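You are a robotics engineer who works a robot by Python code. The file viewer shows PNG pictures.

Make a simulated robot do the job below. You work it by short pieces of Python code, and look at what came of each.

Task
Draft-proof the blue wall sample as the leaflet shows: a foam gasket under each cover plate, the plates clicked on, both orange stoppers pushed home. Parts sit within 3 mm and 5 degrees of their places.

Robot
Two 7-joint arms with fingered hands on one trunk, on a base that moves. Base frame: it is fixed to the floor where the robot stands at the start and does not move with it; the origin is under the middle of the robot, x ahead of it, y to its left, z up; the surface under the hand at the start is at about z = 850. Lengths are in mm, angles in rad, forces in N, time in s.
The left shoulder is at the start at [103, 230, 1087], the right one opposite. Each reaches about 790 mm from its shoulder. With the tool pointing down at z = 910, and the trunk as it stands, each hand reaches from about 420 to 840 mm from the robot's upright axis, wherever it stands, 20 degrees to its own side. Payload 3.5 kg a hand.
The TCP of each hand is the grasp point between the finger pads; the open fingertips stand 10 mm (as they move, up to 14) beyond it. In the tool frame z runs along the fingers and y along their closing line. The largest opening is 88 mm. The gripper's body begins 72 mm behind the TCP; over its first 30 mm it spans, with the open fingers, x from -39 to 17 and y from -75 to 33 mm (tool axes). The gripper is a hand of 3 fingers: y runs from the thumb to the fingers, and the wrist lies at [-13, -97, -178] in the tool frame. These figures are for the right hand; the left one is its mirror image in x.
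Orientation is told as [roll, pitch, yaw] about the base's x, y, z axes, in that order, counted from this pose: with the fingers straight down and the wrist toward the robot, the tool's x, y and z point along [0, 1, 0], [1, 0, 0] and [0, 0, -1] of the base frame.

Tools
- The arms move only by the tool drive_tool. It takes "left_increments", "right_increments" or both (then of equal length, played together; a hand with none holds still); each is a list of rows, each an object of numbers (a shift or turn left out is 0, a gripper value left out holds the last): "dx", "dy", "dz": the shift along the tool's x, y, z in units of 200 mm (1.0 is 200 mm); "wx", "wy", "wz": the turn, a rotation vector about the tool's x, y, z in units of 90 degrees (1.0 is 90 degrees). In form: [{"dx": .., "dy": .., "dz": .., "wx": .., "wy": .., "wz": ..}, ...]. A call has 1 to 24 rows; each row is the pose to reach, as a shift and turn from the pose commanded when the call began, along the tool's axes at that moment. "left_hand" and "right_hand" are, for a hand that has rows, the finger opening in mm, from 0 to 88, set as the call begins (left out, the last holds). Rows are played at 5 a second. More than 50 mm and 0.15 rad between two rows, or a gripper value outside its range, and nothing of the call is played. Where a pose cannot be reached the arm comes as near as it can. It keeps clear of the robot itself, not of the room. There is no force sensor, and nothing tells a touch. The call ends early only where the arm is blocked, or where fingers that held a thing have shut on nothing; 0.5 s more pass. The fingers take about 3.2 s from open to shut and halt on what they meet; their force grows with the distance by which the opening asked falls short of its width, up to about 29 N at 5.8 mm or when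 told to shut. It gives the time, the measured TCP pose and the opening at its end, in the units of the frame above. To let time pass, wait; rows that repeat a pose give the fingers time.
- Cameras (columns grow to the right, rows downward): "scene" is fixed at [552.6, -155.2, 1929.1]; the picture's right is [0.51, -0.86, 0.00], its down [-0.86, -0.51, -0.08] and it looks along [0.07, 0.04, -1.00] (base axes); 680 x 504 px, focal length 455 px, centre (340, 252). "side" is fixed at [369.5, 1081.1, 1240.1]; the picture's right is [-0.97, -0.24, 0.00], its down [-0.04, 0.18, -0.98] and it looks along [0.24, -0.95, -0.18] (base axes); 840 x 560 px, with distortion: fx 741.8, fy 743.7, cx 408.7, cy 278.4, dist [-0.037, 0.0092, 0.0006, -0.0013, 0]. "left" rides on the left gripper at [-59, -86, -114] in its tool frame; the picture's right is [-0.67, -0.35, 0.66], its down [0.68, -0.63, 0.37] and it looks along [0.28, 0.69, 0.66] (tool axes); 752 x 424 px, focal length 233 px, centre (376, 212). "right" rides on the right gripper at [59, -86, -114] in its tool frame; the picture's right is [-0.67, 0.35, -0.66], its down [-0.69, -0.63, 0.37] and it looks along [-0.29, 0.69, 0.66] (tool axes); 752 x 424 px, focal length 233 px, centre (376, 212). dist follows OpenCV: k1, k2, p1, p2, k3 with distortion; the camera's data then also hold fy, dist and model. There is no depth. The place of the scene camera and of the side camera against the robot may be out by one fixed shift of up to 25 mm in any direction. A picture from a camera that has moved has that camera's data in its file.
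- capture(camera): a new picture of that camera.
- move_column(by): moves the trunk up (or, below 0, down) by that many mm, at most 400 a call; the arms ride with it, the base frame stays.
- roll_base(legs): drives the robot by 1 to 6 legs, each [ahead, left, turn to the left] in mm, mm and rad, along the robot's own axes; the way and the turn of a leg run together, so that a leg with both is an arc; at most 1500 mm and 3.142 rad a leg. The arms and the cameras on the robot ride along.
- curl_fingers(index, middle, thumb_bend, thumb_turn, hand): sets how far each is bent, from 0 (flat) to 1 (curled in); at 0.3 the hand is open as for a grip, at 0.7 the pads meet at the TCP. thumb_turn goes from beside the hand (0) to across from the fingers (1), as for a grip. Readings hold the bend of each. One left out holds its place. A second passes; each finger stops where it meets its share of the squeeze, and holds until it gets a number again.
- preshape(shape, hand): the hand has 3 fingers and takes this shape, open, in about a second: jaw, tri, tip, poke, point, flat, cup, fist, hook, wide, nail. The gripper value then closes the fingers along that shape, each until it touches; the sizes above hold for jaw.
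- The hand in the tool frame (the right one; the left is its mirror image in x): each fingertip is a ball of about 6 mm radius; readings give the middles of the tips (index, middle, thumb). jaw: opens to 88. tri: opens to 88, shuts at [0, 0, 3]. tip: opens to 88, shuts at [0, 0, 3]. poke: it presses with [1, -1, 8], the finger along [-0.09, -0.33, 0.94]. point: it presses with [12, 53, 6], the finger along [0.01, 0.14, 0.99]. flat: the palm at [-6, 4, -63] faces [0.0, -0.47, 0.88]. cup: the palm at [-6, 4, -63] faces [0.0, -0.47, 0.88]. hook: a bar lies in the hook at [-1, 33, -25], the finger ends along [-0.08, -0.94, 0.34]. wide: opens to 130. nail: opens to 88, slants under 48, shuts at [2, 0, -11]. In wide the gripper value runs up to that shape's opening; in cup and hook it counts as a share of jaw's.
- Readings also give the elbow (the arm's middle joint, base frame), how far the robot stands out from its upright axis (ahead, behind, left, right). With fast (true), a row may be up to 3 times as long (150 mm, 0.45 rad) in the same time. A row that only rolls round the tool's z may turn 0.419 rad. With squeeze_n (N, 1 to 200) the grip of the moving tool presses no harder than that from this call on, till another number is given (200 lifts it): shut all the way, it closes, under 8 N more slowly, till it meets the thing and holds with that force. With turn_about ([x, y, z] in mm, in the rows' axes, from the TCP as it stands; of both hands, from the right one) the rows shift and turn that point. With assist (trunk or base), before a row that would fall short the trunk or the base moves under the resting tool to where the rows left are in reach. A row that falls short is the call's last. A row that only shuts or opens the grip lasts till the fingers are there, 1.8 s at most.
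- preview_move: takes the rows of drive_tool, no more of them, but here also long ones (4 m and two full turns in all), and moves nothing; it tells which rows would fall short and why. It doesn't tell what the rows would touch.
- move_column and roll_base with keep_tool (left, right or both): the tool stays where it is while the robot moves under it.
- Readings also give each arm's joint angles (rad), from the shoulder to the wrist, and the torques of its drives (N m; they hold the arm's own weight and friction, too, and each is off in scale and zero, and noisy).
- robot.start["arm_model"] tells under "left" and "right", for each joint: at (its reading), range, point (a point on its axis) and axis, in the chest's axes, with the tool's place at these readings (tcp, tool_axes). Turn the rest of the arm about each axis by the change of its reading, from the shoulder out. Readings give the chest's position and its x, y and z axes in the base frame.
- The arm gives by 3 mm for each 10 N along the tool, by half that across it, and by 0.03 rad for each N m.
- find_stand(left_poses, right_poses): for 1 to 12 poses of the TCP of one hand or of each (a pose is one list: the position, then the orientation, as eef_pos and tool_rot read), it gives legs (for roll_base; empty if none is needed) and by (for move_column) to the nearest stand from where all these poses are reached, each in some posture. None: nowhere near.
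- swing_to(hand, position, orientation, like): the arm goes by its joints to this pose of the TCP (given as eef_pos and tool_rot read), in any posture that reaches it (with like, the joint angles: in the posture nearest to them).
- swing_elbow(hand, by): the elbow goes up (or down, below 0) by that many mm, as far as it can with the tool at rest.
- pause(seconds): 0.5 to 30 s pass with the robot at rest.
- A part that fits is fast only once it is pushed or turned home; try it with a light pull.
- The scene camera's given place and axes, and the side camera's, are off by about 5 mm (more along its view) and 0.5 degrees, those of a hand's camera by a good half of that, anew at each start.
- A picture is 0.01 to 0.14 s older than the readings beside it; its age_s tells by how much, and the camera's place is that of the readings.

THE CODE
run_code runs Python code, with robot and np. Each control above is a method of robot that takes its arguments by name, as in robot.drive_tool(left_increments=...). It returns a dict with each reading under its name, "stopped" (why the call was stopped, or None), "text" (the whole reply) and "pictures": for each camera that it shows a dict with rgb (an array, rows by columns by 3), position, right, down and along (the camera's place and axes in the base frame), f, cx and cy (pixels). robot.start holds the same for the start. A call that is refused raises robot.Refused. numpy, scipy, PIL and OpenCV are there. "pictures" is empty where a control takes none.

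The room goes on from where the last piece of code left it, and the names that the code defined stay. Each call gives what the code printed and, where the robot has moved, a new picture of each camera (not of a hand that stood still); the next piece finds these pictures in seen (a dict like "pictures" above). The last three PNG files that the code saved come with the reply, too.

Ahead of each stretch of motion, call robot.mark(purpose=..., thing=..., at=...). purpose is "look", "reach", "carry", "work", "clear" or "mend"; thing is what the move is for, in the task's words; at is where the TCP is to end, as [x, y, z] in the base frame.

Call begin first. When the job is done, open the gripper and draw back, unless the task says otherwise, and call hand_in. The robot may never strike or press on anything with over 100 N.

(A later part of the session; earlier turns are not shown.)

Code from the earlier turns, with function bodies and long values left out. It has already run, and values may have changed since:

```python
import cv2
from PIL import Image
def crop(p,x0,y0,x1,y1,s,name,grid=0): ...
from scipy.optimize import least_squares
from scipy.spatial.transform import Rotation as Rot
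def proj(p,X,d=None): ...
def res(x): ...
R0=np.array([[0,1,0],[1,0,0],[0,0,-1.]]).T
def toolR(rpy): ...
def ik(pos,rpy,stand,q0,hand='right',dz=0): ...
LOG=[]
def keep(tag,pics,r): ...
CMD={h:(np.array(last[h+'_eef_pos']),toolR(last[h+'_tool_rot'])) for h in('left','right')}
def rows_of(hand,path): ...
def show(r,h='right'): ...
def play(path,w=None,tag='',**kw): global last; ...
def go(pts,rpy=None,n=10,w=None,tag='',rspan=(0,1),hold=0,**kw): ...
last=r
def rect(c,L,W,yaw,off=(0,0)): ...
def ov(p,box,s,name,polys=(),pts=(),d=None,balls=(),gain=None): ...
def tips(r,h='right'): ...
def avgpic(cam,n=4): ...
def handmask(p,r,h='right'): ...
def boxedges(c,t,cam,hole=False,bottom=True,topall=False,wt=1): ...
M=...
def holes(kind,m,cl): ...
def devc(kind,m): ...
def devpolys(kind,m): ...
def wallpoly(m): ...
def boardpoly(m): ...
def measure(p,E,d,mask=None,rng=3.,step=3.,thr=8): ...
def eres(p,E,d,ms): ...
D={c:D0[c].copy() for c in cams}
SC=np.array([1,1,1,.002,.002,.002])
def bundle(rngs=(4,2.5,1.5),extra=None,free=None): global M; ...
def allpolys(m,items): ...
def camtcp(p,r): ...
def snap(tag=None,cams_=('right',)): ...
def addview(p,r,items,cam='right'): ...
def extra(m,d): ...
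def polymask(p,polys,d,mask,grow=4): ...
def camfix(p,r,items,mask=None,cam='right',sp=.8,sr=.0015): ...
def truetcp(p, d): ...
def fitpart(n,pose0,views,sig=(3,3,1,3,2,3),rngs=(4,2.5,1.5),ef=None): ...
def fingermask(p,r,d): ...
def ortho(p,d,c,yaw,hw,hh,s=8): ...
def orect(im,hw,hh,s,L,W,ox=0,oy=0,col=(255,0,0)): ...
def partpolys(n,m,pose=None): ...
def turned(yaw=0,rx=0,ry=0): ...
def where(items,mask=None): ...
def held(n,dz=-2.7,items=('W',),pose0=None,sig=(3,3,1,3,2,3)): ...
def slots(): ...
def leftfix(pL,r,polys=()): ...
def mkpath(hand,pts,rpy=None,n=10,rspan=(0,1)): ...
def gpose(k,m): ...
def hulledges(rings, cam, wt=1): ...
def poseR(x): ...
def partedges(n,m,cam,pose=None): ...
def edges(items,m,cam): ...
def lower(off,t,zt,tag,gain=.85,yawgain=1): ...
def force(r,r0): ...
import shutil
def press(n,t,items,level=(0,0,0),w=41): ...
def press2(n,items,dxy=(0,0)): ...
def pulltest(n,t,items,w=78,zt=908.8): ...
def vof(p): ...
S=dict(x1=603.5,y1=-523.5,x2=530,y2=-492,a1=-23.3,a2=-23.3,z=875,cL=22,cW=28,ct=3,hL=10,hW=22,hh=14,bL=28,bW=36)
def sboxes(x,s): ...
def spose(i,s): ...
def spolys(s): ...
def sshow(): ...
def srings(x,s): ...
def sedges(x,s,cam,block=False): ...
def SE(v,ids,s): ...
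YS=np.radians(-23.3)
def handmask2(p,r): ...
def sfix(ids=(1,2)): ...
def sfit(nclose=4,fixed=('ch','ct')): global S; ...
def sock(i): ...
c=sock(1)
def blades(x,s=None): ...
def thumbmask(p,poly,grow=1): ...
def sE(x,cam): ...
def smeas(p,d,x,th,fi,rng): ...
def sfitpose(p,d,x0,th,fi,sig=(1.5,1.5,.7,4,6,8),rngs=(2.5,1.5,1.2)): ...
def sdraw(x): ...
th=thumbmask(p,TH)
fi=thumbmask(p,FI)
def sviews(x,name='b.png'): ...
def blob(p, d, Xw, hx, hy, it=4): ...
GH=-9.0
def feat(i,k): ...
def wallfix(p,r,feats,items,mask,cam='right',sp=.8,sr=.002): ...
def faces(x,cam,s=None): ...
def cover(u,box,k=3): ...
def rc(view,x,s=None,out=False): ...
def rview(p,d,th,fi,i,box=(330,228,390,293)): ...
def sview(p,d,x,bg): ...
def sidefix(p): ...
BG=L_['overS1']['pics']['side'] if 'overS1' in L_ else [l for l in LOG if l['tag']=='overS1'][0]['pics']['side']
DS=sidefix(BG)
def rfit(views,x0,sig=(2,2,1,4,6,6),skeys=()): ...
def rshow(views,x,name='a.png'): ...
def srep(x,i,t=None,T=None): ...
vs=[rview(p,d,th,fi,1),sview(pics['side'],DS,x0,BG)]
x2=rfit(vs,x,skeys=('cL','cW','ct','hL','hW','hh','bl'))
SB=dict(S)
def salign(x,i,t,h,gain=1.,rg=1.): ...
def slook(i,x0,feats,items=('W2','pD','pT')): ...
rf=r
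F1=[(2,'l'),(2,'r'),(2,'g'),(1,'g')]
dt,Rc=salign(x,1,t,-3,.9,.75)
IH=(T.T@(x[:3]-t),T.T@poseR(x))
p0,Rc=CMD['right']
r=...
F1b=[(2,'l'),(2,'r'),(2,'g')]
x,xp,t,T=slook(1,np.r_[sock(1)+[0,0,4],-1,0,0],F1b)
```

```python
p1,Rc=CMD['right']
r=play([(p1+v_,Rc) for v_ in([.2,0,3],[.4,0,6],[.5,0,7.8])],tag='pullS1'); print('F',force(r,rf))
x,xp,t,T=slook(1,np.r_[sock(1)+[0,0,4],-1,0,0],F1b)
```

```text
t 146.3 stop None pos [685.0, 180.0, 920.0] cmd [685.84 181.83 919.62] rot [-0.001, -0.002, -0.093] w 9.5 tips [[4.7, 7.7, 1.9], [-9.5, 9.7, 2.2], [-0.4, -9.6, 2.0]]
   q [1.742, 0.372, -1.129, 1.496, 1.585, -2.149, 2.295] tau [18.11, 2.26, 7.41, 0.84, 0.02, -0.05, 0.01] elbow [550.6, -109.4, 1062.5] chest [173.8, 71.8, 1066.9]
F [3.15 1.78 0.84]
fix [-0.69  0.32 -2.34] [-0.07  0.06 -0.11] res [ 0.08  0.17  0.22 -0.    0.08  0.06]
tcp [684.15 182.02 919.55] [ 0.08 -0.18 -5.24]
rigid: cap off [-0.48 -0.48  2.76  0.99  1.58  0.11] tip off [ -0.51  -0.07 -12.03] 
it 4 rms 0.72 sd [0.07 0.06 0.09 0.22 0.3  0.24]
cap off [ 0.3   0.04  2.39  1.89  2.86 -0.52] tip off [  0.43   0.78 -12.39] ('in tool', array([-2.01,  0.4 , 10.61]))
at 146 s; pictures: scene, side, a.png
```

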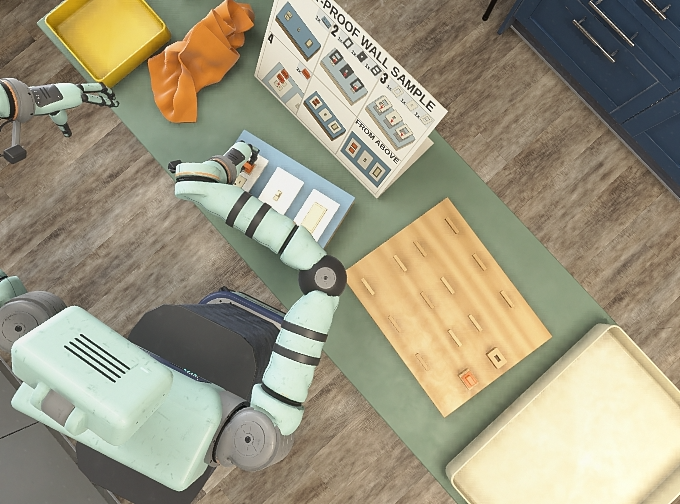

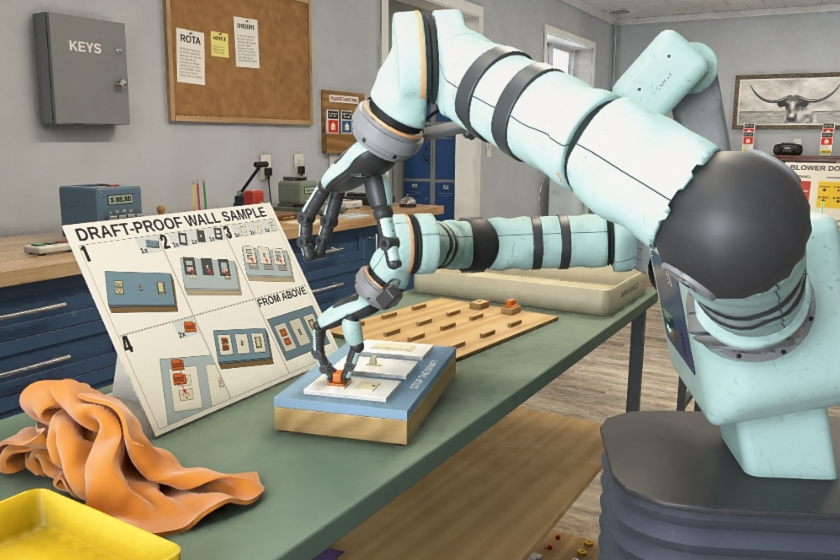

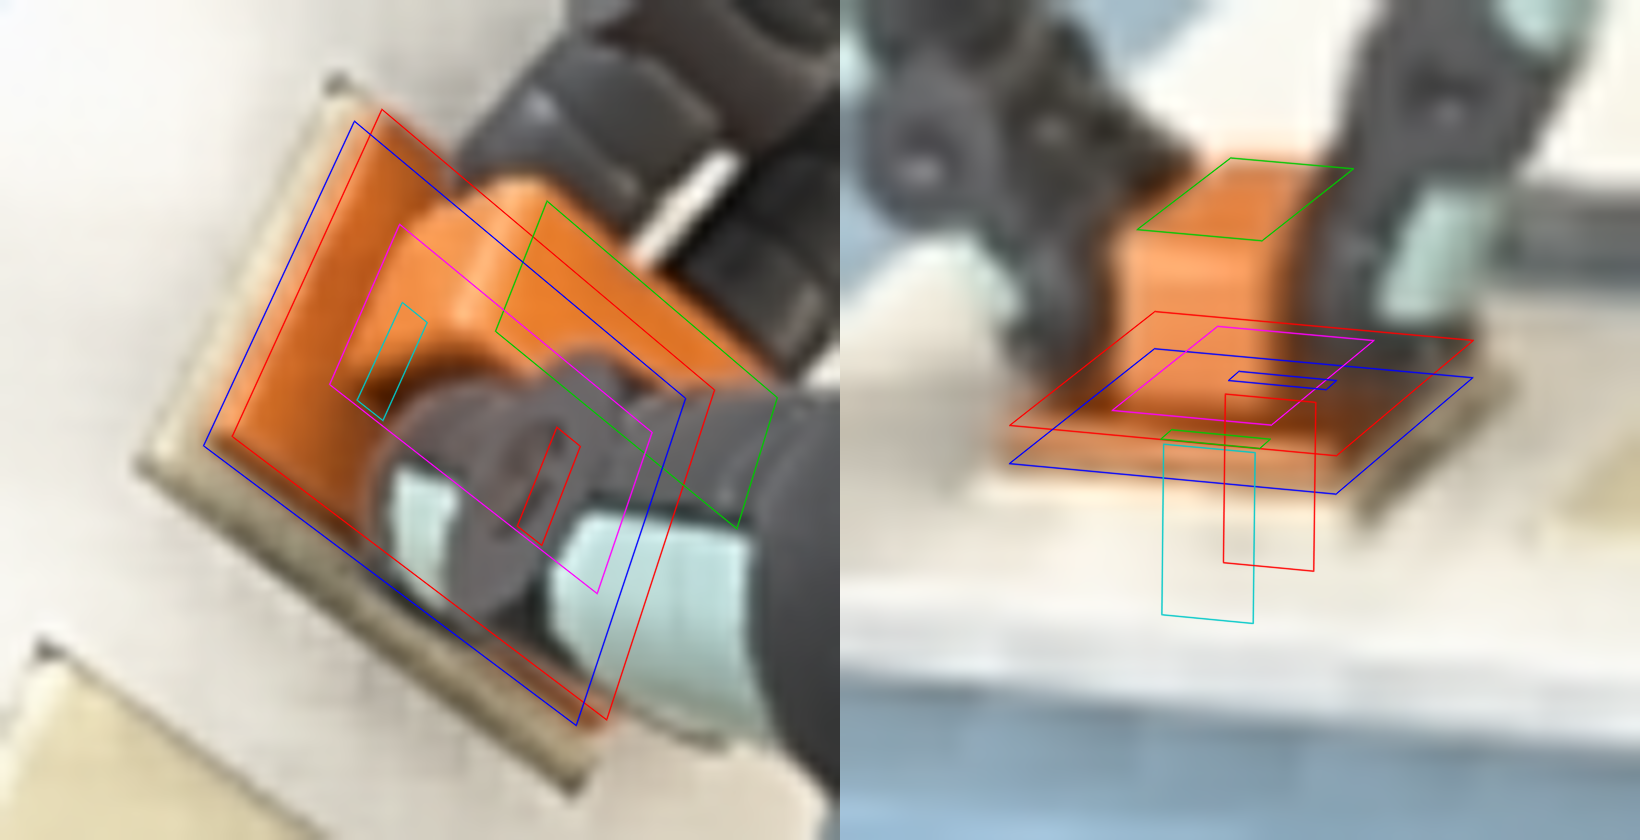

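```python
p1,Rc=CMD['right']
r=play([(p1+[.3,.2,1.3],Rc)],tag='pullS1b'); print('F',force(r,rf))
x,xp,t,T=slook(1,np.r_[sock(1)+[0,0,4],-1,0,0],F1b)
```

```text
t 146.7 stop None pos [685.8, 179.7, 918.3] cmd [686.14 182.03 920.92] rot [-0.001, -0.002, -0.093] w 9.4 tips [[4.7, 7.7, 1.9], [-9.5, 9.7, 2.2], [-0.4, -9.6, 2.0]]
   q [1.744, 0.372, -1.129, 1.497, 1.588, -2.15, 2.297] tau [21.05, 2.62, 9.99, 0.9, -0.69, -0.18, 0.02] elbow [550.7, -108.0, 1066.3] chest [174.3, 71.9, 1067.0]
F [ 2.5   0.51 -5.46]
fix [-0.66  0.26 -2.38] [-0.07  0.08 -0.11] res [ 0.12  0.12  0.21 -0.02  0.07  0.11]
tcp [684.17 182.1  919.95] [ 0.05 -0.18 -5.24]
rigid: cap off [-0.46 -0.4   3.16  0.99  1.55  0.11] tip off [ -0.49  -0.   -11.63] 
it 4 rms 0.75 sd [0.07 0.06 0.09 0.21 0.3  0.23]
cap off [ 0.31 -0.01  2.43  1.53  2.6  -0.38] tip off [  0.41   0.66 -12.35] ('in tool', array([-2.14,  0.4 , 10.97]))
at 147 s; pictures: scene, side, a.png
```

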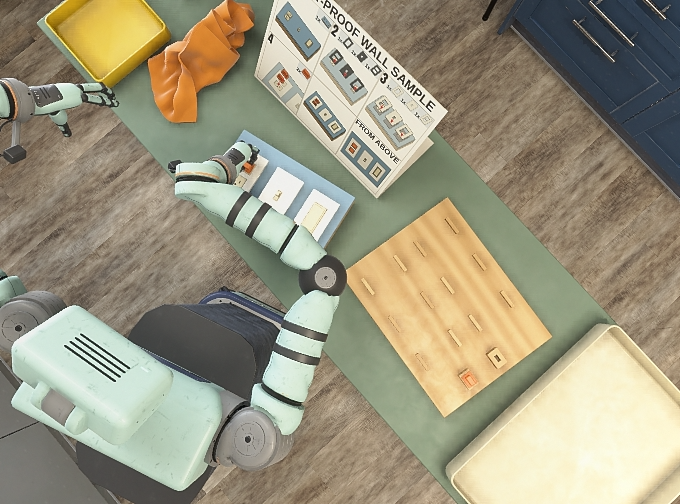

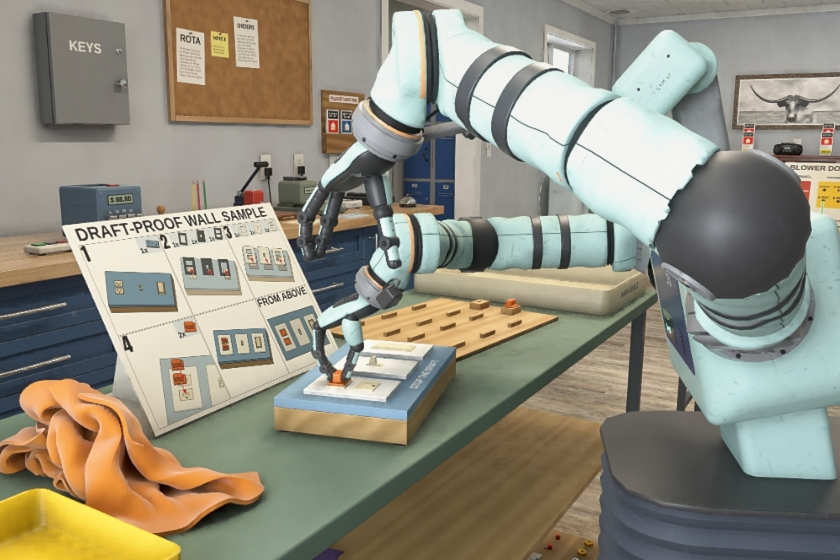

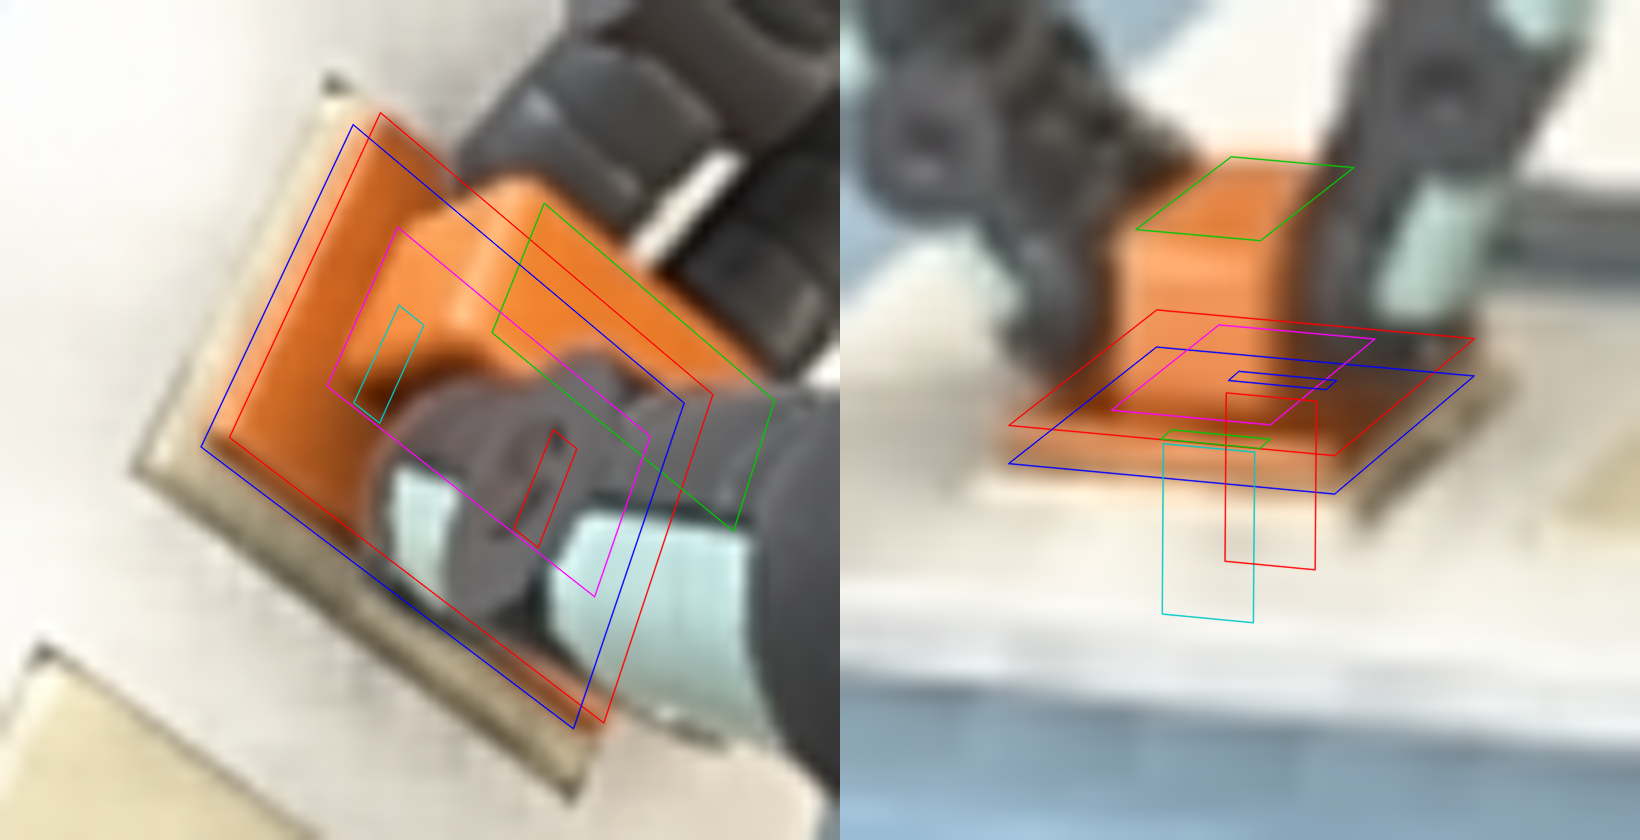

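```python
robot.mark(purpose='clear',thing='orange stopper',at=[685,182,955])
p0,Rc=CMD['right']
r=play([(p0+[0,0,-1.5],Rc)]*2,w=28,tag='relS1')
p=snap(cams_=('right','side')); ov(p,(310,215,400,305),10,'b.png')
g=np.array([S['x2'],S['y2'],0])+[.9,1.4,0]
robot.mark(purpose='reach',thing='second orange stopper',at=[float(g[0]),float(g[1]),888])
path=mkpath('right',[p0+[0,0,36],[620,-140,972],g+[8,32,945],g+[0,0,908],g+[0,0,885.2]],[0,0,YS],24,(.15,.8))
print(max(np.linalg.norm(a[0]-b[0]) for a,b in zip(path,path[1:])))
pv=robot.preview_move(right_increments=rows_of('right',path)); assert 'every row' in pv['text'],pv['text']
r=play(path,tag='atS2'); rf=r
p=snap(cams_=('right','side','left','scene')); SH=dict(S); S.update(SB); t,T,d=sfix((2,)); print(T.T@(spose(2,S)[:3]-t))
ov(p,(300,200,420,320),8,'a.png',spolys(S)[5:8],d=d); S.update(SH)
crop(LOG[-1]['pics']['side'],290,360,410,410,12,'c.png')
```

```text
t 147.7 stop None pos [684.2, 182.1, 920.8] cmd [686.14 182.03 919.42] rot [-0.001, -0.004, -0.091] w 23.0 tips [[5.5, 17.4, 2.2], [-9.6, 18.4, 4.2], [-0.7, -18.3, 2.0]]
   q [1.744, 0.37, -1.129, 1.497, 1.587, -2.149, 2.297] tau [17.78, 2.58, 8.09, 0.02, -0.61, -0.12, -0.06] elbow [550.7, -108.0, 1066.3] chest [173.4, 71.8, 1067.2]
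camTCP [684.03 181.07 920.2 ]
39.69248314921408
t 153.5 stop None pos [532.8, -493.4, 888.8] cmd [ 531.33 -492.62  885.2 ] rot [-0.001, 0.002, -0.408] w 29.6 tips [[5.4, 20.1, 3.4], [-9.8, 20.3, 2.7], [0.4, -20.0, 1.6]]
   q [1.148, 2.379, -1.531, 2.037, 1.592, -0.463, 0.838] tau [1.65, 5.58, 6.49, -1.7, -0.09, 0.1, -0.01] elbow [196.4, -418.4, 1218.9] chest [171.5, 69.9, 1067.2]
camTCP [ 532.58 -493.39  889.99]
[-2.11 -0.01 12.65]
at 154 s; pictures: scene, right, side, b.png, a.png, c.png
```

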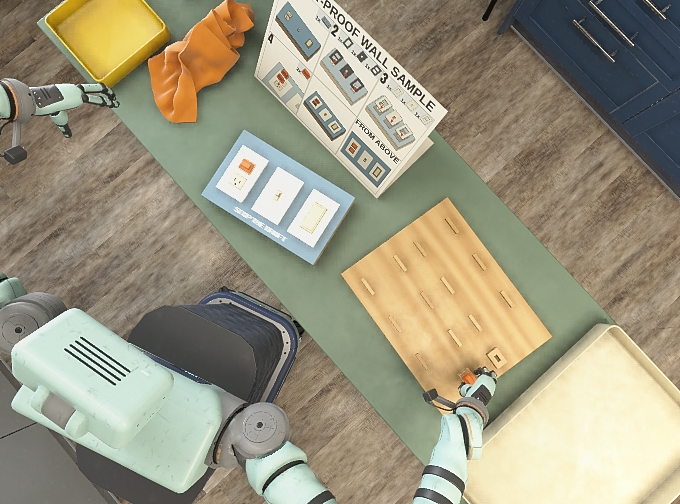

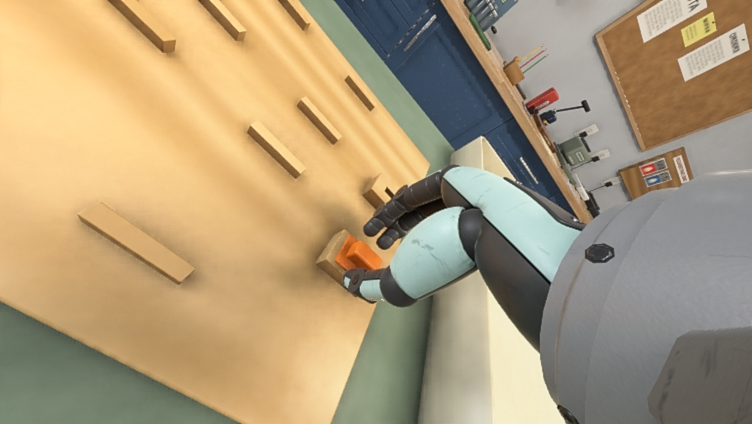

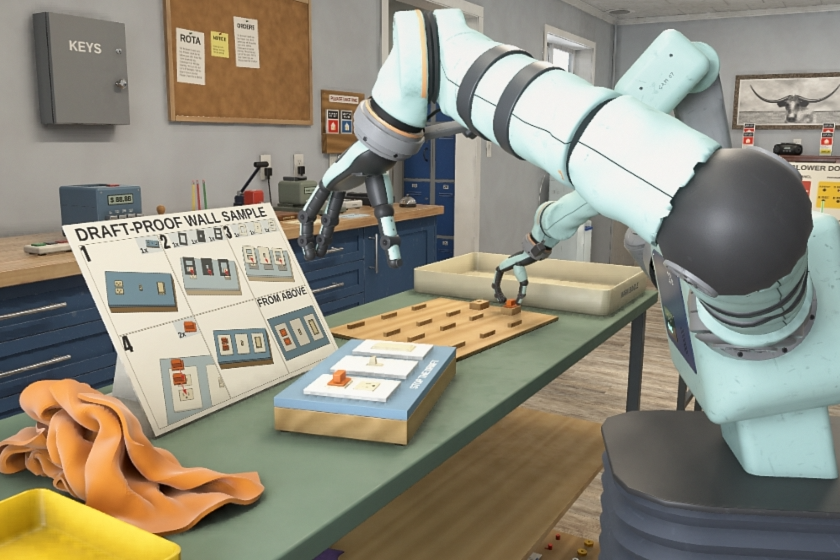

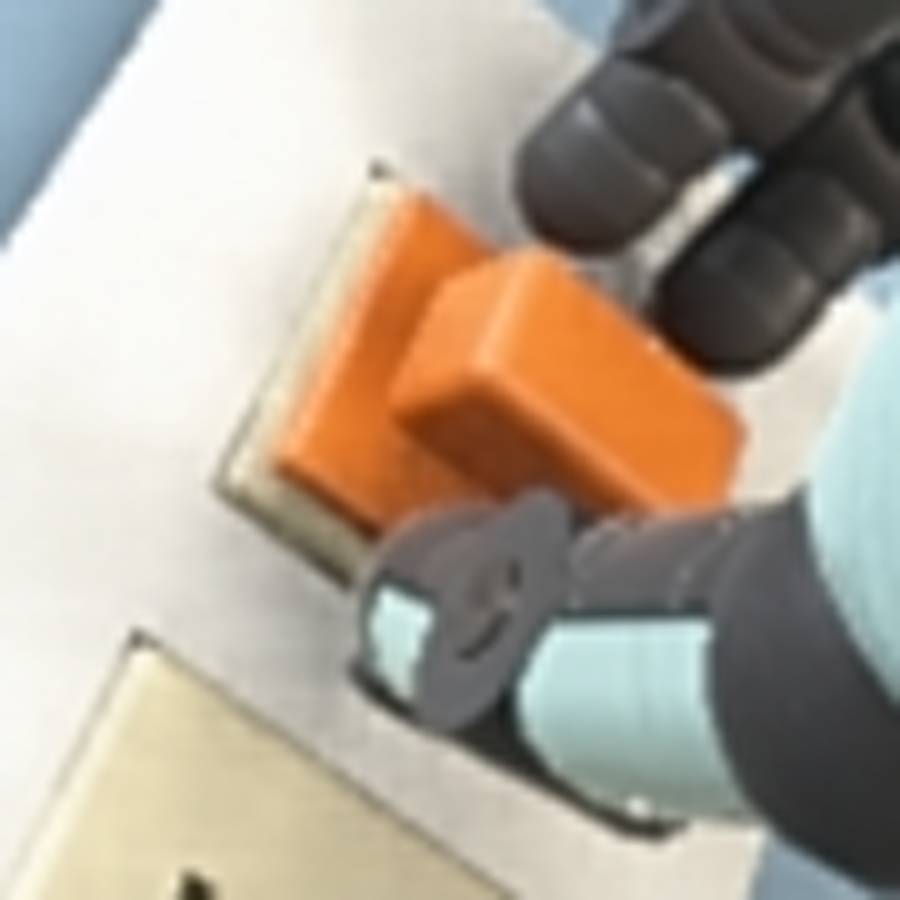

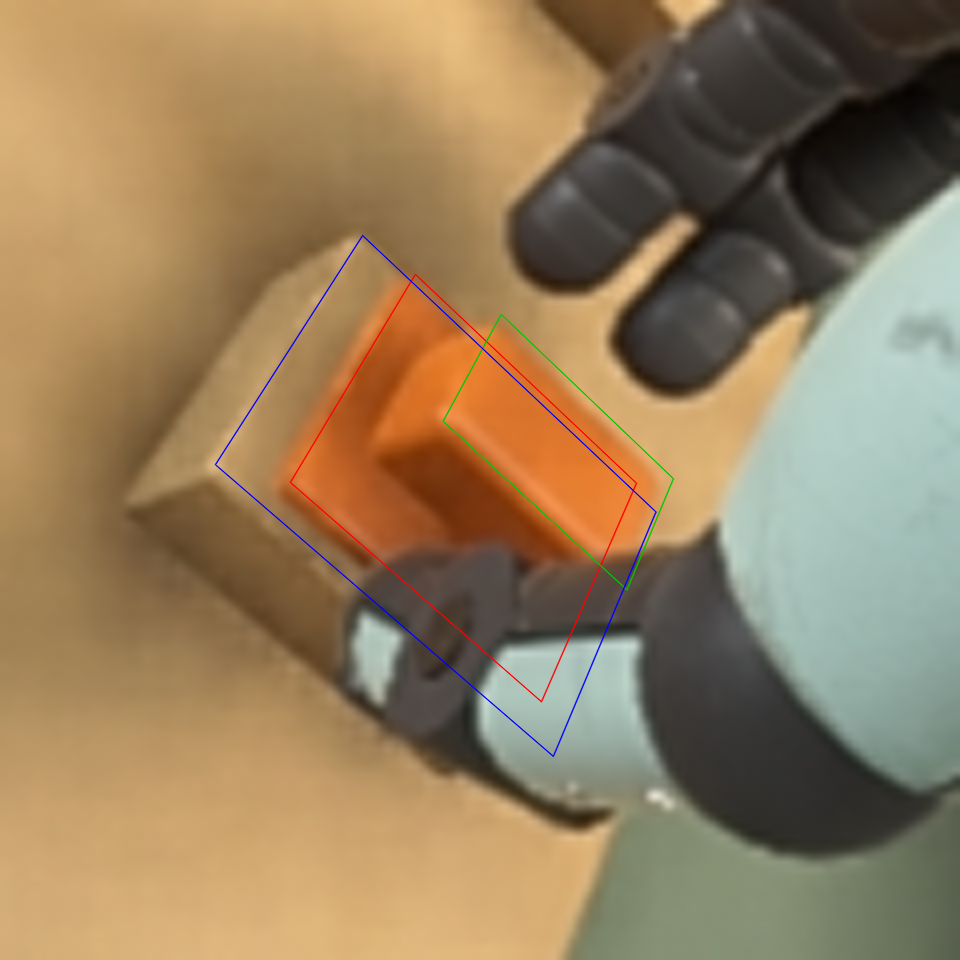

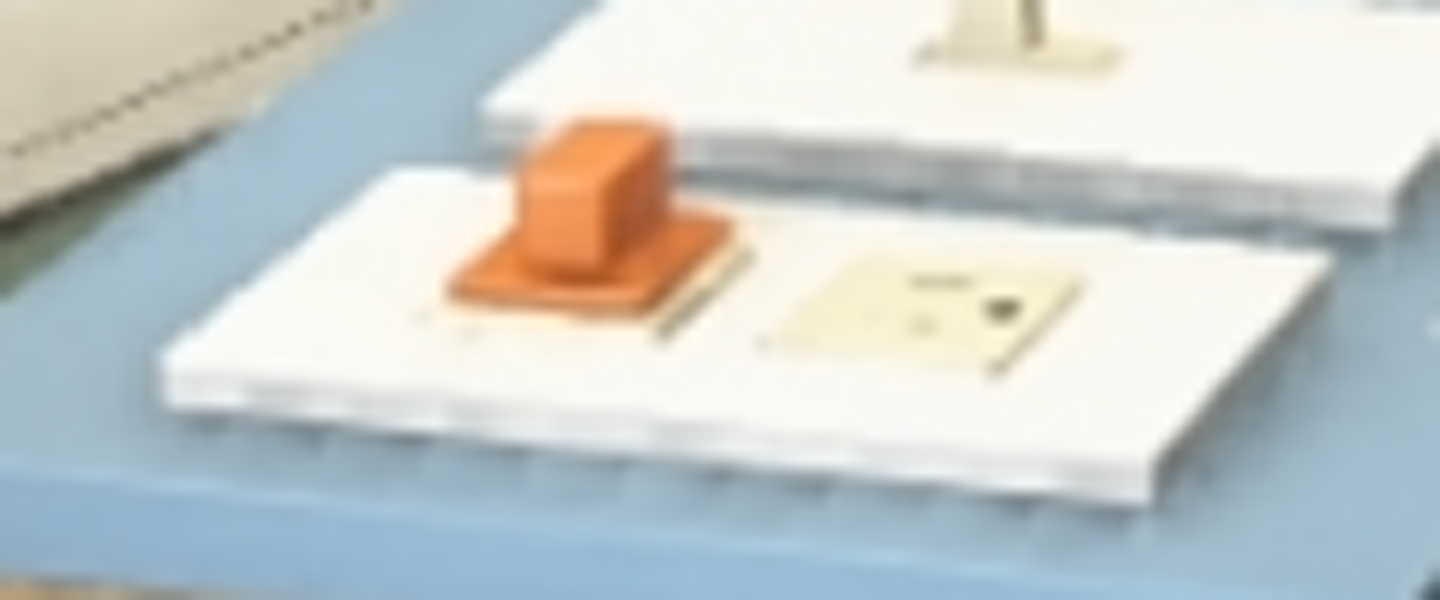

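```python
BG2=LOG[-1]['pics']['side']
r=play([(CMD['right'][0]+[0,-.2,-2.1],CMD['right'][1])],tag='atS2b')
r=play([CMD['right']],w=0,squeeze_n=18,tag='gripS2'); print(force(r,rf)); assert 6<r['right_gripper_width']<13
c=sock(2); robot.mark(purpose='carry',thing='second orange stopper',at=[float(c[0]),float(c[1])+2.5,920])
p0,Rc=CMD['right']
Rw=Rot.from_euler('y',-.5,degrees=True).as_matrix()@toolR([0,0,np.radians(-3.5)])
tg=c+[2.5,1.3,30.5]
path=mkpath('right',[p0+[0,0,24],p0+[6,35,58],[605,-120,974],tg+[-3,-45,28],tg],Rw,24,(.2,.9))
print(np.array([a for a,b in path[:5]]).round(1)-p0,max(np.linalg.norm(a[0]-b[0]) for a,b in zip(path,path[1:])))
pv=robot.preview_move(right_increments=rows_of('right',path)); assert 'every row' in pv['text'],pv['text']
r=play(path,tag='hoverS2'); rf=r
pics={c_:avgpic(c_,6) for c_ in('right','side','left')}; LOG[-1]['pics'].update(pics); p=pics['right']
ov(p,(290,195,410,325),8,'a.png',slots(),d=D['right']); ov(pics['side'],(320,350,400,402),16,'b.png')
```

```text
t 154.0 stop None pos [533.3, -494.9, 884.2] cmd [ 531.33 -492.82  883.1 ] rot [-0.001, 0.002, -0.406] w 29.6 tips [[5.4, 20.1, 3.4], [-9.8, 20.3, 2.7], [0.4, -20.0, 1.6]]
   q [1.147, 2.372, -1.536, 2.033, 1.578, -0.454, 0.845] tau [1.15, 5.32, 6.34, -1.66, -0.12, 0.13, 0.0] elbow [197.0, -419.7, 1219.3] chest [171.6, 69.8, 1067.2]
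t 156.1 stop None pos [532.7, -493.2, 886.3] cmd [ 531.33 -492.82  883.1 ] rot [-0.001, 0.0, -0.408] w 10.5 tips [[5.2, 8.4, 4.2], [-9.4, 12.5, 3.9], [0.2, -11.8, 2.1]]
   q [1.147, 2.374, -1.534, 2.035, 1.576, -0.456, 0.846] tau [0.53, 4.84, 5.43, -1.45, -0.11, -0.08, -0.02] elbow [197.3, -419.0, 1219.3] chest [171.3, 70.2, 1067.2]
[-0.61  0.66  3.58]
[[-0.03  0.02  7.5 ]
 [-0.03  0.02 21.4 ]
 [ 1.27  7.62 39.6 ]
 [ 4.87 28.72 55.5 ]
 [10.77 60.12 64.6 ]] 38.10388634786869
t 161.5 stop None pos [648.7, 181.6, 938.6] cmd [647.6  182.   937.04] rot [-0.002, -0.01, -0.067] w 8.6 tips [[0.5, 8.2, 3.5], [-8.9, 9.3, 3.4], [-3.3, -11.5, 1.3]]
   q [1.758, 0.382, -1.1, 1.635, 1.717, -2.307, 2.457] tau [16.81, 2.73, 8.38, 0.34, -0.59, -0.15, -0.02] elbow [551.4, -107.0, 1067.1] chest [174.9, 71.3, 1068.9]
at 161 s; pictures: scene, right, side, a.png, b.png
```

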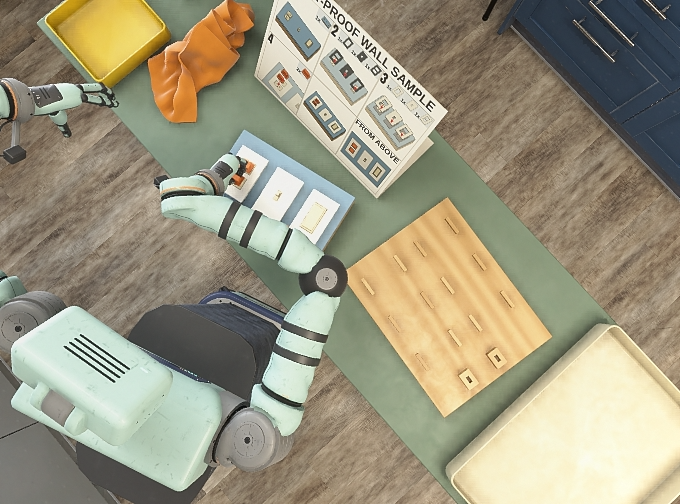

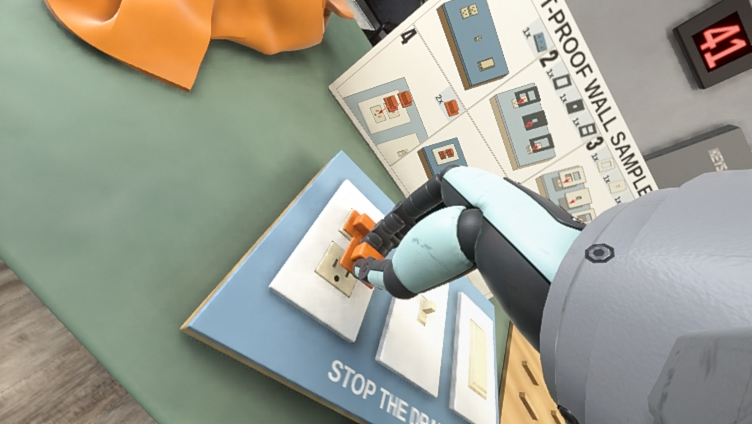

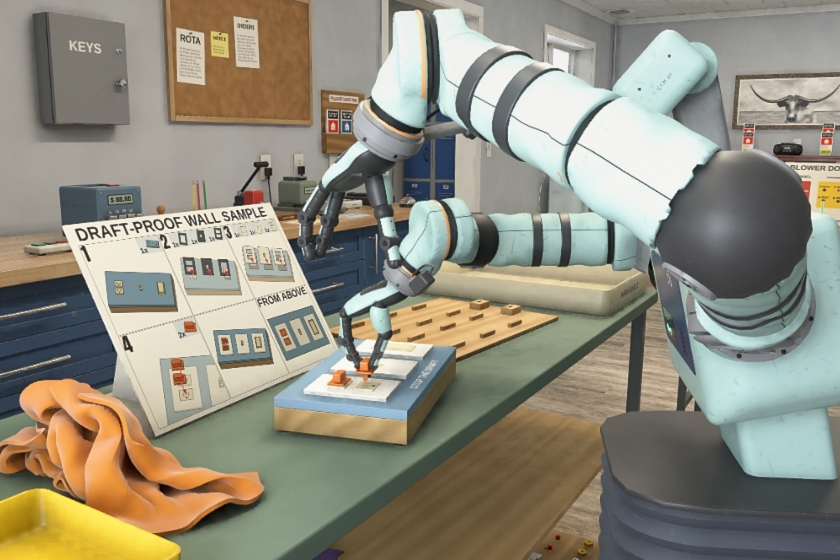

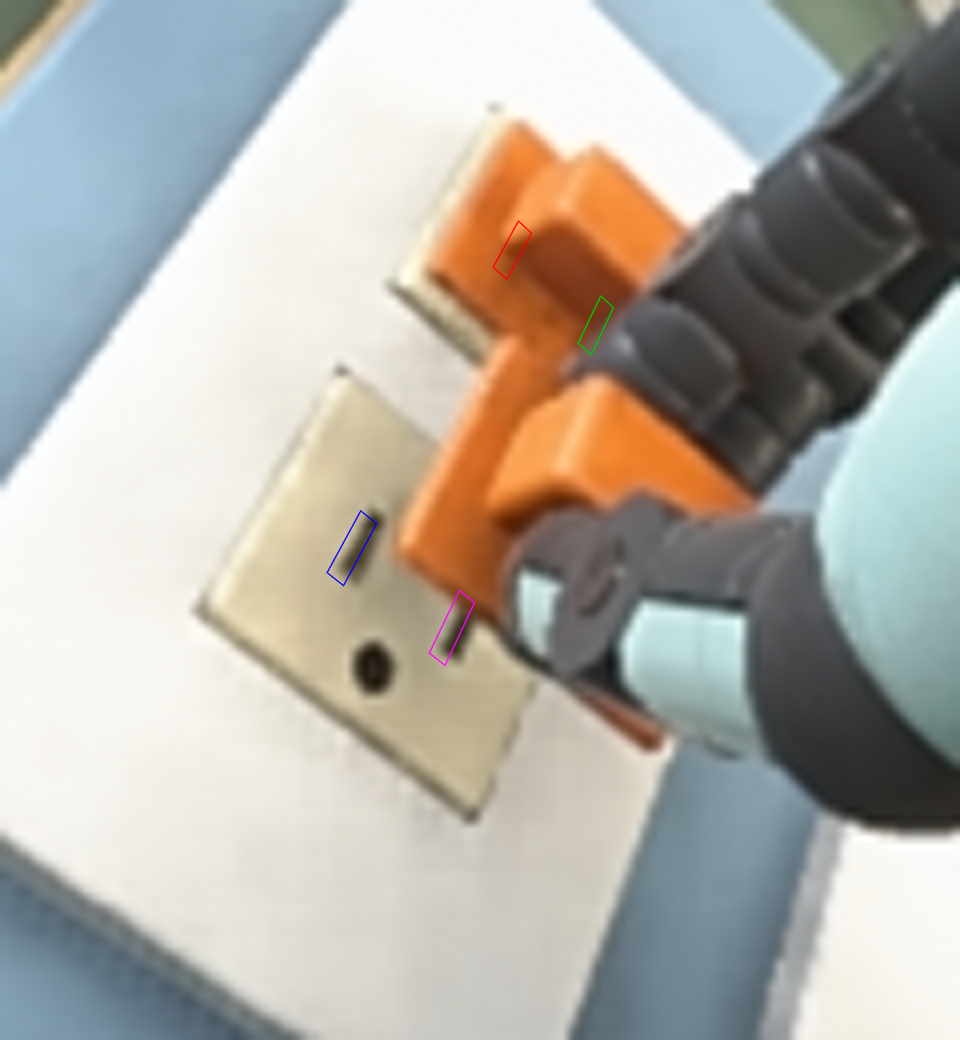

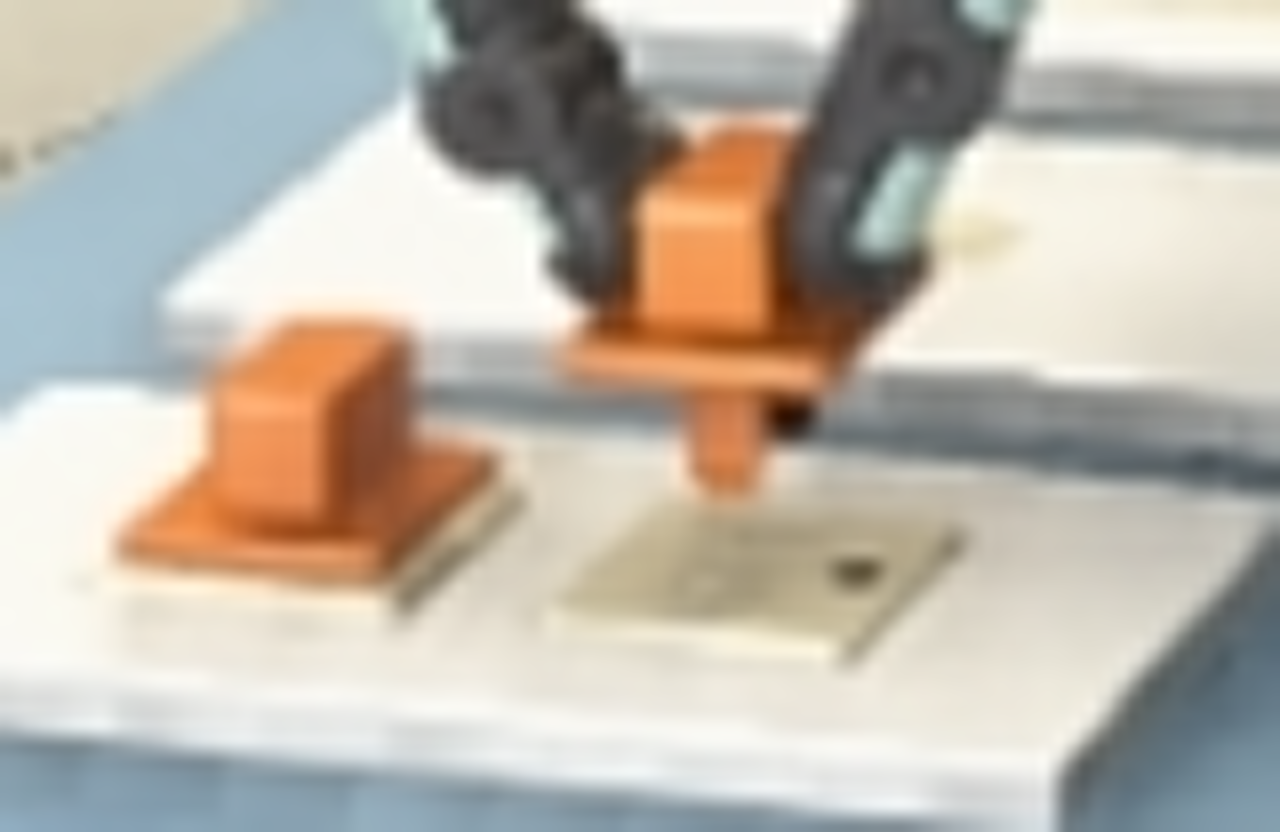

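```python
L_={l['tag']:l for l in LOG}
FO={'l':(0,6.35,0),'r':(0,-6.35,0),'g':(GH,0,0),'nl':(-13.7,16.5,-2),'nr':(-13.7,-16.5,-2),'fl':(13.7,16.5,-2)}; FC={}
def feat(i,k): return rect(sock(i)+[0,0,FO[k][2]],0,0,np.radians(M['Wa']),FO[k][:2])[0]+FC.get((i,k),0)
def fwin(k): return (5.5,3) if k in('l','r') else (3.6,3.6) if k=='g' else (2,2)
acc={}
for tag in('hoverS1','nearS1'):
    pp=L_[tag]['pics']['right']; rr=L_[tag]['r']; hm=polymask(pp,[np.vstack(srings(np.r_[sock(1)+[0,0,19],0,0,0],S)[0])],D['right'],handmask2(pp,rr),5)
    dd,_=wallfix(pp,rr,F1,['W2','pD','pT'],hm)
    for k in('nl','nr','fl'): acc.setdefault(k,[]).append(blob(pp,dd,feat(1,k),2,2)[1])
print(acc)
for k in acc: FC[(1,k)]=FC[(2,k)]=np.mean(acc[k],0)
def wallfix(p,r,feats,items,mask,cam='right',sp=1.,sr=.002):
    e=np.array([-.8,.5,-1.5,0,.0015,-.003]); e0=e.copy(); E=edges(items,M,p['position']); pr=np.array([sp]*3+[sr]*3)
    for st in range(4):
        ff=feats[:1] if st==0 else feats; Xf=np.array([feat(*f) for f in ff]); w=np.array([[1/.15 if len(f[1])==1 else 1/.35] for f in ff])
        U=np.array([blob(p,D[cam]+e,feat(*f),*fwin(f[1]))[0] for f in ff]); ms=measure(p,E,D[cam]+e,mask,1.5)
        e=least_squares(lambda x:np.r_[((proj(p,Xf,D[cam]+x*SC)-U)*w).ravel(),np.arcsinh(eres(p,E,D[cam]+x*SC,ms))*(.5 if st else 0),(x*SC-e0)/pr],e/SC).x*SC
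    print('fix',e[:3],np.degrees(e[3:]),'res',(proj(p,Xf,D[cam]+e)-U).ravel()); return D[cam]+e,ms
sub=lambda P_:[(a-80,b-40) for a,b in P_]
th=thumbmask(p,sub([(503,640),(503,570),(528,522),(600,503),(650,488),(685,512),(820,512),(990,340),(990,830),(820,830),(720,765),(672,733),(620,700),(565,685)]))
FP=sub([(572,372),(750,190),(990,100),(990,340),(780,520),(610,440)])
def rview(p,d,th,fi,i,box=(332,230,392,295)):
    dn=lambda a: a.reshape(a.shape[0]//3,3,a.shape[1]//3,3).mean((1,3)); sl=np.s_[box[1]:box[3],box[0]:box[2]]
    so=sum(dn(cover(proj(p,rect(sock(j)-[0,0,1.5],28,33.6,np.radians(M['Wa'])),d),box)) for j in(1,2))
    f=thumbmask(p,FP,0)[sl].astype(float)
    im=p['rgb'][sl].astype(float); org=((im[...,0]-im[...,1])>45).astype(np.uint8); near=cv2.dilate(org,cv2.getStructuringElement(cv2.MORPH_ELLIPSE,(7,7)))
    bad=polymask(p,slots(),d,None,1)[sl]&(1-org); bad|=thumbmask(p,sub([(380,200),(720,200),(720,300),(590,375),(545,385),(470,362),(380,330)]),0)[sl]
    return (p,d,box,(near*(1-th[sl])*(1-bad)).astype(float),[so*(1-f),(1-so)*(1-f),f],.5)
BG=BG2
IH=(np.array([-5,-.3,10.3]),Rw.T@poseR([0,0,0,0,0,0]))
F2=[(2,'g'),(2,'nl'),(2,'nr'),(2,'fl'),(1,'nl')]
x,xp,t,T=slook(2,np.r_[sock(2)+[0,-3,21],-1,0,0],F2+[(2,'l')],items=('W2','pD','pT','pR'))
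```

```text
fix [-1.22  1.31 -1.61] [ 0.03  0.07 -0.19] res [ 0.14  0.05  0.05  0.19  0.13 -0.04  0.13  0.15]
fix [-0.59 -0.2  -2.1 ] [-0.06  0.07 -0.15] res [ 0.18 -0.02  0.11  0.07  0.11  0.03  0.08  0.16]
{'nl': [array([ 0.32, -1.76,  0.  ]), array([ 0.28, -1.89,  0.  ])], 'nr': [array([0.34, 0.98, 0.  ]), array([0.24, 0.87, 0.  ])], 'fl': [array([ 0.18, -0.81,  0.  ]), array([ 0.13, -1.12,  0.  ])]}
fix [-0.66  0.19 -1.37] [-0.09  0.1  -0.21] res [ 0.24  0.09  0.44  0.22  0.25 -0.02 -0.02  0.28 -1.17 -0.59  0.32  0.02]
tcp [646.71 182.66 939.34] [ 0.   -0.63 -3.79]
rigid: cap off [ 1.1  -3.02 22.49  0.81 -0.03 -0.13] tip off [ 1.13 -3.02  7.69] 
it 4 rms 0.48 sd [0.05 0.05 0.06 0.17 0.22 0.24]
cap off [ 1.28 -2.66 22.06  0.65 -0.32  1.1 ] tip off [ 1.   -2.74  7.26] ('in tool', array([-4.64, -0.14, 10.73]))
at 161 s; pictures: a.png
```

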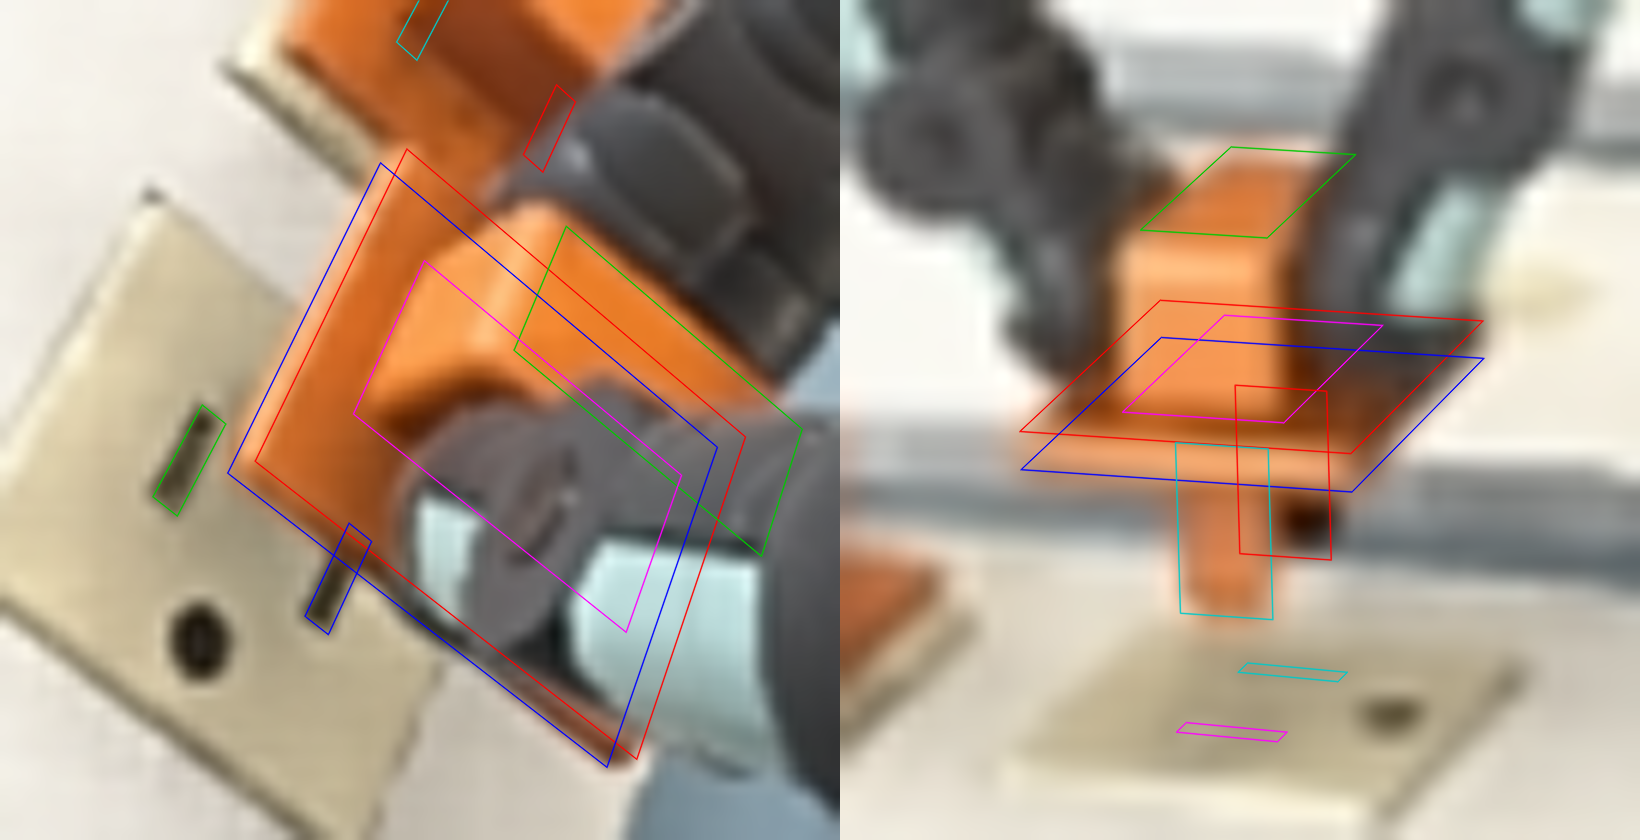

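```python
F2=F2[:4]; IT=('W2','pD','pT','pR')
IH=(T.T@(x[:3]-t),T.T@poseR(x))
def salign(x,i,t,h,gain=1.,rg=1.):
    tip=x[:3]+poseR(x)@[0,0,-S['ct']-S['bl']]; dR=Rot.from_rotvec(rg*Rot.from_matrix(poseR([0,0,0,M['Wa']+.7,.8,0])@poseR(x).T).as_rotvec()).as_matrix()
    goal=sock(i)+[.15,0,h]; dt=goal+dR@(t-tip)-t; dt[:2]*=gain; return dt,dR@CMD['right'][1]
dt,Rc=salign(x,2,t,1.7,.9); print(dt); p0=CMD['right'][0]
r=play([(p0+dt*[1,1,.5],Rc),(p0+dt,Rc)],tag='nearS2'); rf=r
x,xp,t,T=slook(2,np.r_[sock(2)+[0,0,17],-1,0,0],F2,IT); IH=(T.T@(x[:3]-t),T.T@poseR(x))
e_=srep(x,2); shutil.copy('a.png','b.png')
if np.abs(e_[:2]).max()<.8:
    dt,Rc=salign(x,2,t,-3,.9,.6); print(dt); p0=CMD['right'][0]
    robot.mark(purpose='work',thing='second orange stopper',at=[float(c[0]),float(c[1])+4.6,920])
    r=play([(p0+dt*[1,1,.1],Rc),(p0+dt*[1,1,.5],Rc),(p0+dt,Rc)],tag='enterS2'); print('F',force(r,rf))
    x,xp,t,T=slook(2,np.r_[sock(2)+[0,0,12],-1,0,0],F2[1:],IT)
```

```text
[-1.21  2.02 -5.47]
t 163.0 stop None pos [645.7, 182.8, 933.1] cmd [646.39 184.02 931.57] rot [0.019, -0.023, -0.057] w 8.5 tips [[0.5, 8.2, 3.5], [-8.9, 9.3, 3.4], [-3.3, -11.5, 1.3]]
   q [1.737, 0.386, -1.101, 1.667, 1.674, -2.288, 2.461] tau [17.42, 2.53, 8.51, 0.43, -0.49, -0.21, 0.0] elbow [550.7, -111.7, 1063.3] chest [174.9, 71.4, 1068.9]
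fix [-1.39  0.54 -1.32] [-0.09  0.03 -0.19] res [ 0.33  0.16 -0.18 -0.26  0.35 -0.09  0.07  0.15]
tcp [644.56 184.1  934.02] [ 1.24 -1.46 -3.37]
rigid: cap off [-0.66 -1.   16.65  1.1   0.87  0.19] tip off [-0.71 -0.78  1.86] 
it 4 rms 0.49 sd [0.05 0.05 0.07 0.17 0.23 0.23]
cap off [-0.57 -1.13 16.33  1.26  1.41 -0.18] tip off [-0.53 -0.76  1.54] ('in tool', array([-4.76, -0.05, 11.05]))
cap off [-0.57 -1.13 16.33  1.26  1.41 -0.18] tip off [-0.53 -0.76  1.54] 
[ 0.68  0.83 -4.57]
t 163.8 stop None pos [647.3, 183.8, 926.7] cmd [647.07 184.86 927.01] rot [0.015, -0.025, -0.066] w 8.5 tips [[0.5, 8.2, 3.5], [-8.9, 9.3, 3.4], [-3.3, -11.5, 1.3]]
   q [1.731, 0.377, -1.112, 1.658, 1.663, -2.285, 2.468] tau [16.78, 2.54, 8.03, 0.53, -0.46, -0.17, 0.01] elbow [551.2, -110.2, 1062.7] chest [174.9, 71.3, 1068.9]
F [-0.26 -0.08  1.11]
fix [-1.5  -0.55 -4.13] [ 0.06  0.23 -0.09] res [-0.47 -0.29  1.71  1.3  -2.04 -1.67]
tcp [644.47 187.73 930.38] [ 1.14 -1.2  -3.75]
rigid: cap off [-0.75  2.49 12.7   0.87  1.32  0.09] tip off [-0.77  2.83 -2.09] 
it 5 rms 0.71 sd [0.06 0.05 0.08 0.19 0.25 0.26]
cap off [-0.71  2.35 12.43  1.11  0.58  0.61] tip off [-0.86  2.5  -2.37] ('in tool', array([-4.91, -0.  , 11.32]))
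at 164 s; pictures: scene, right, side, b.png, a.png
```

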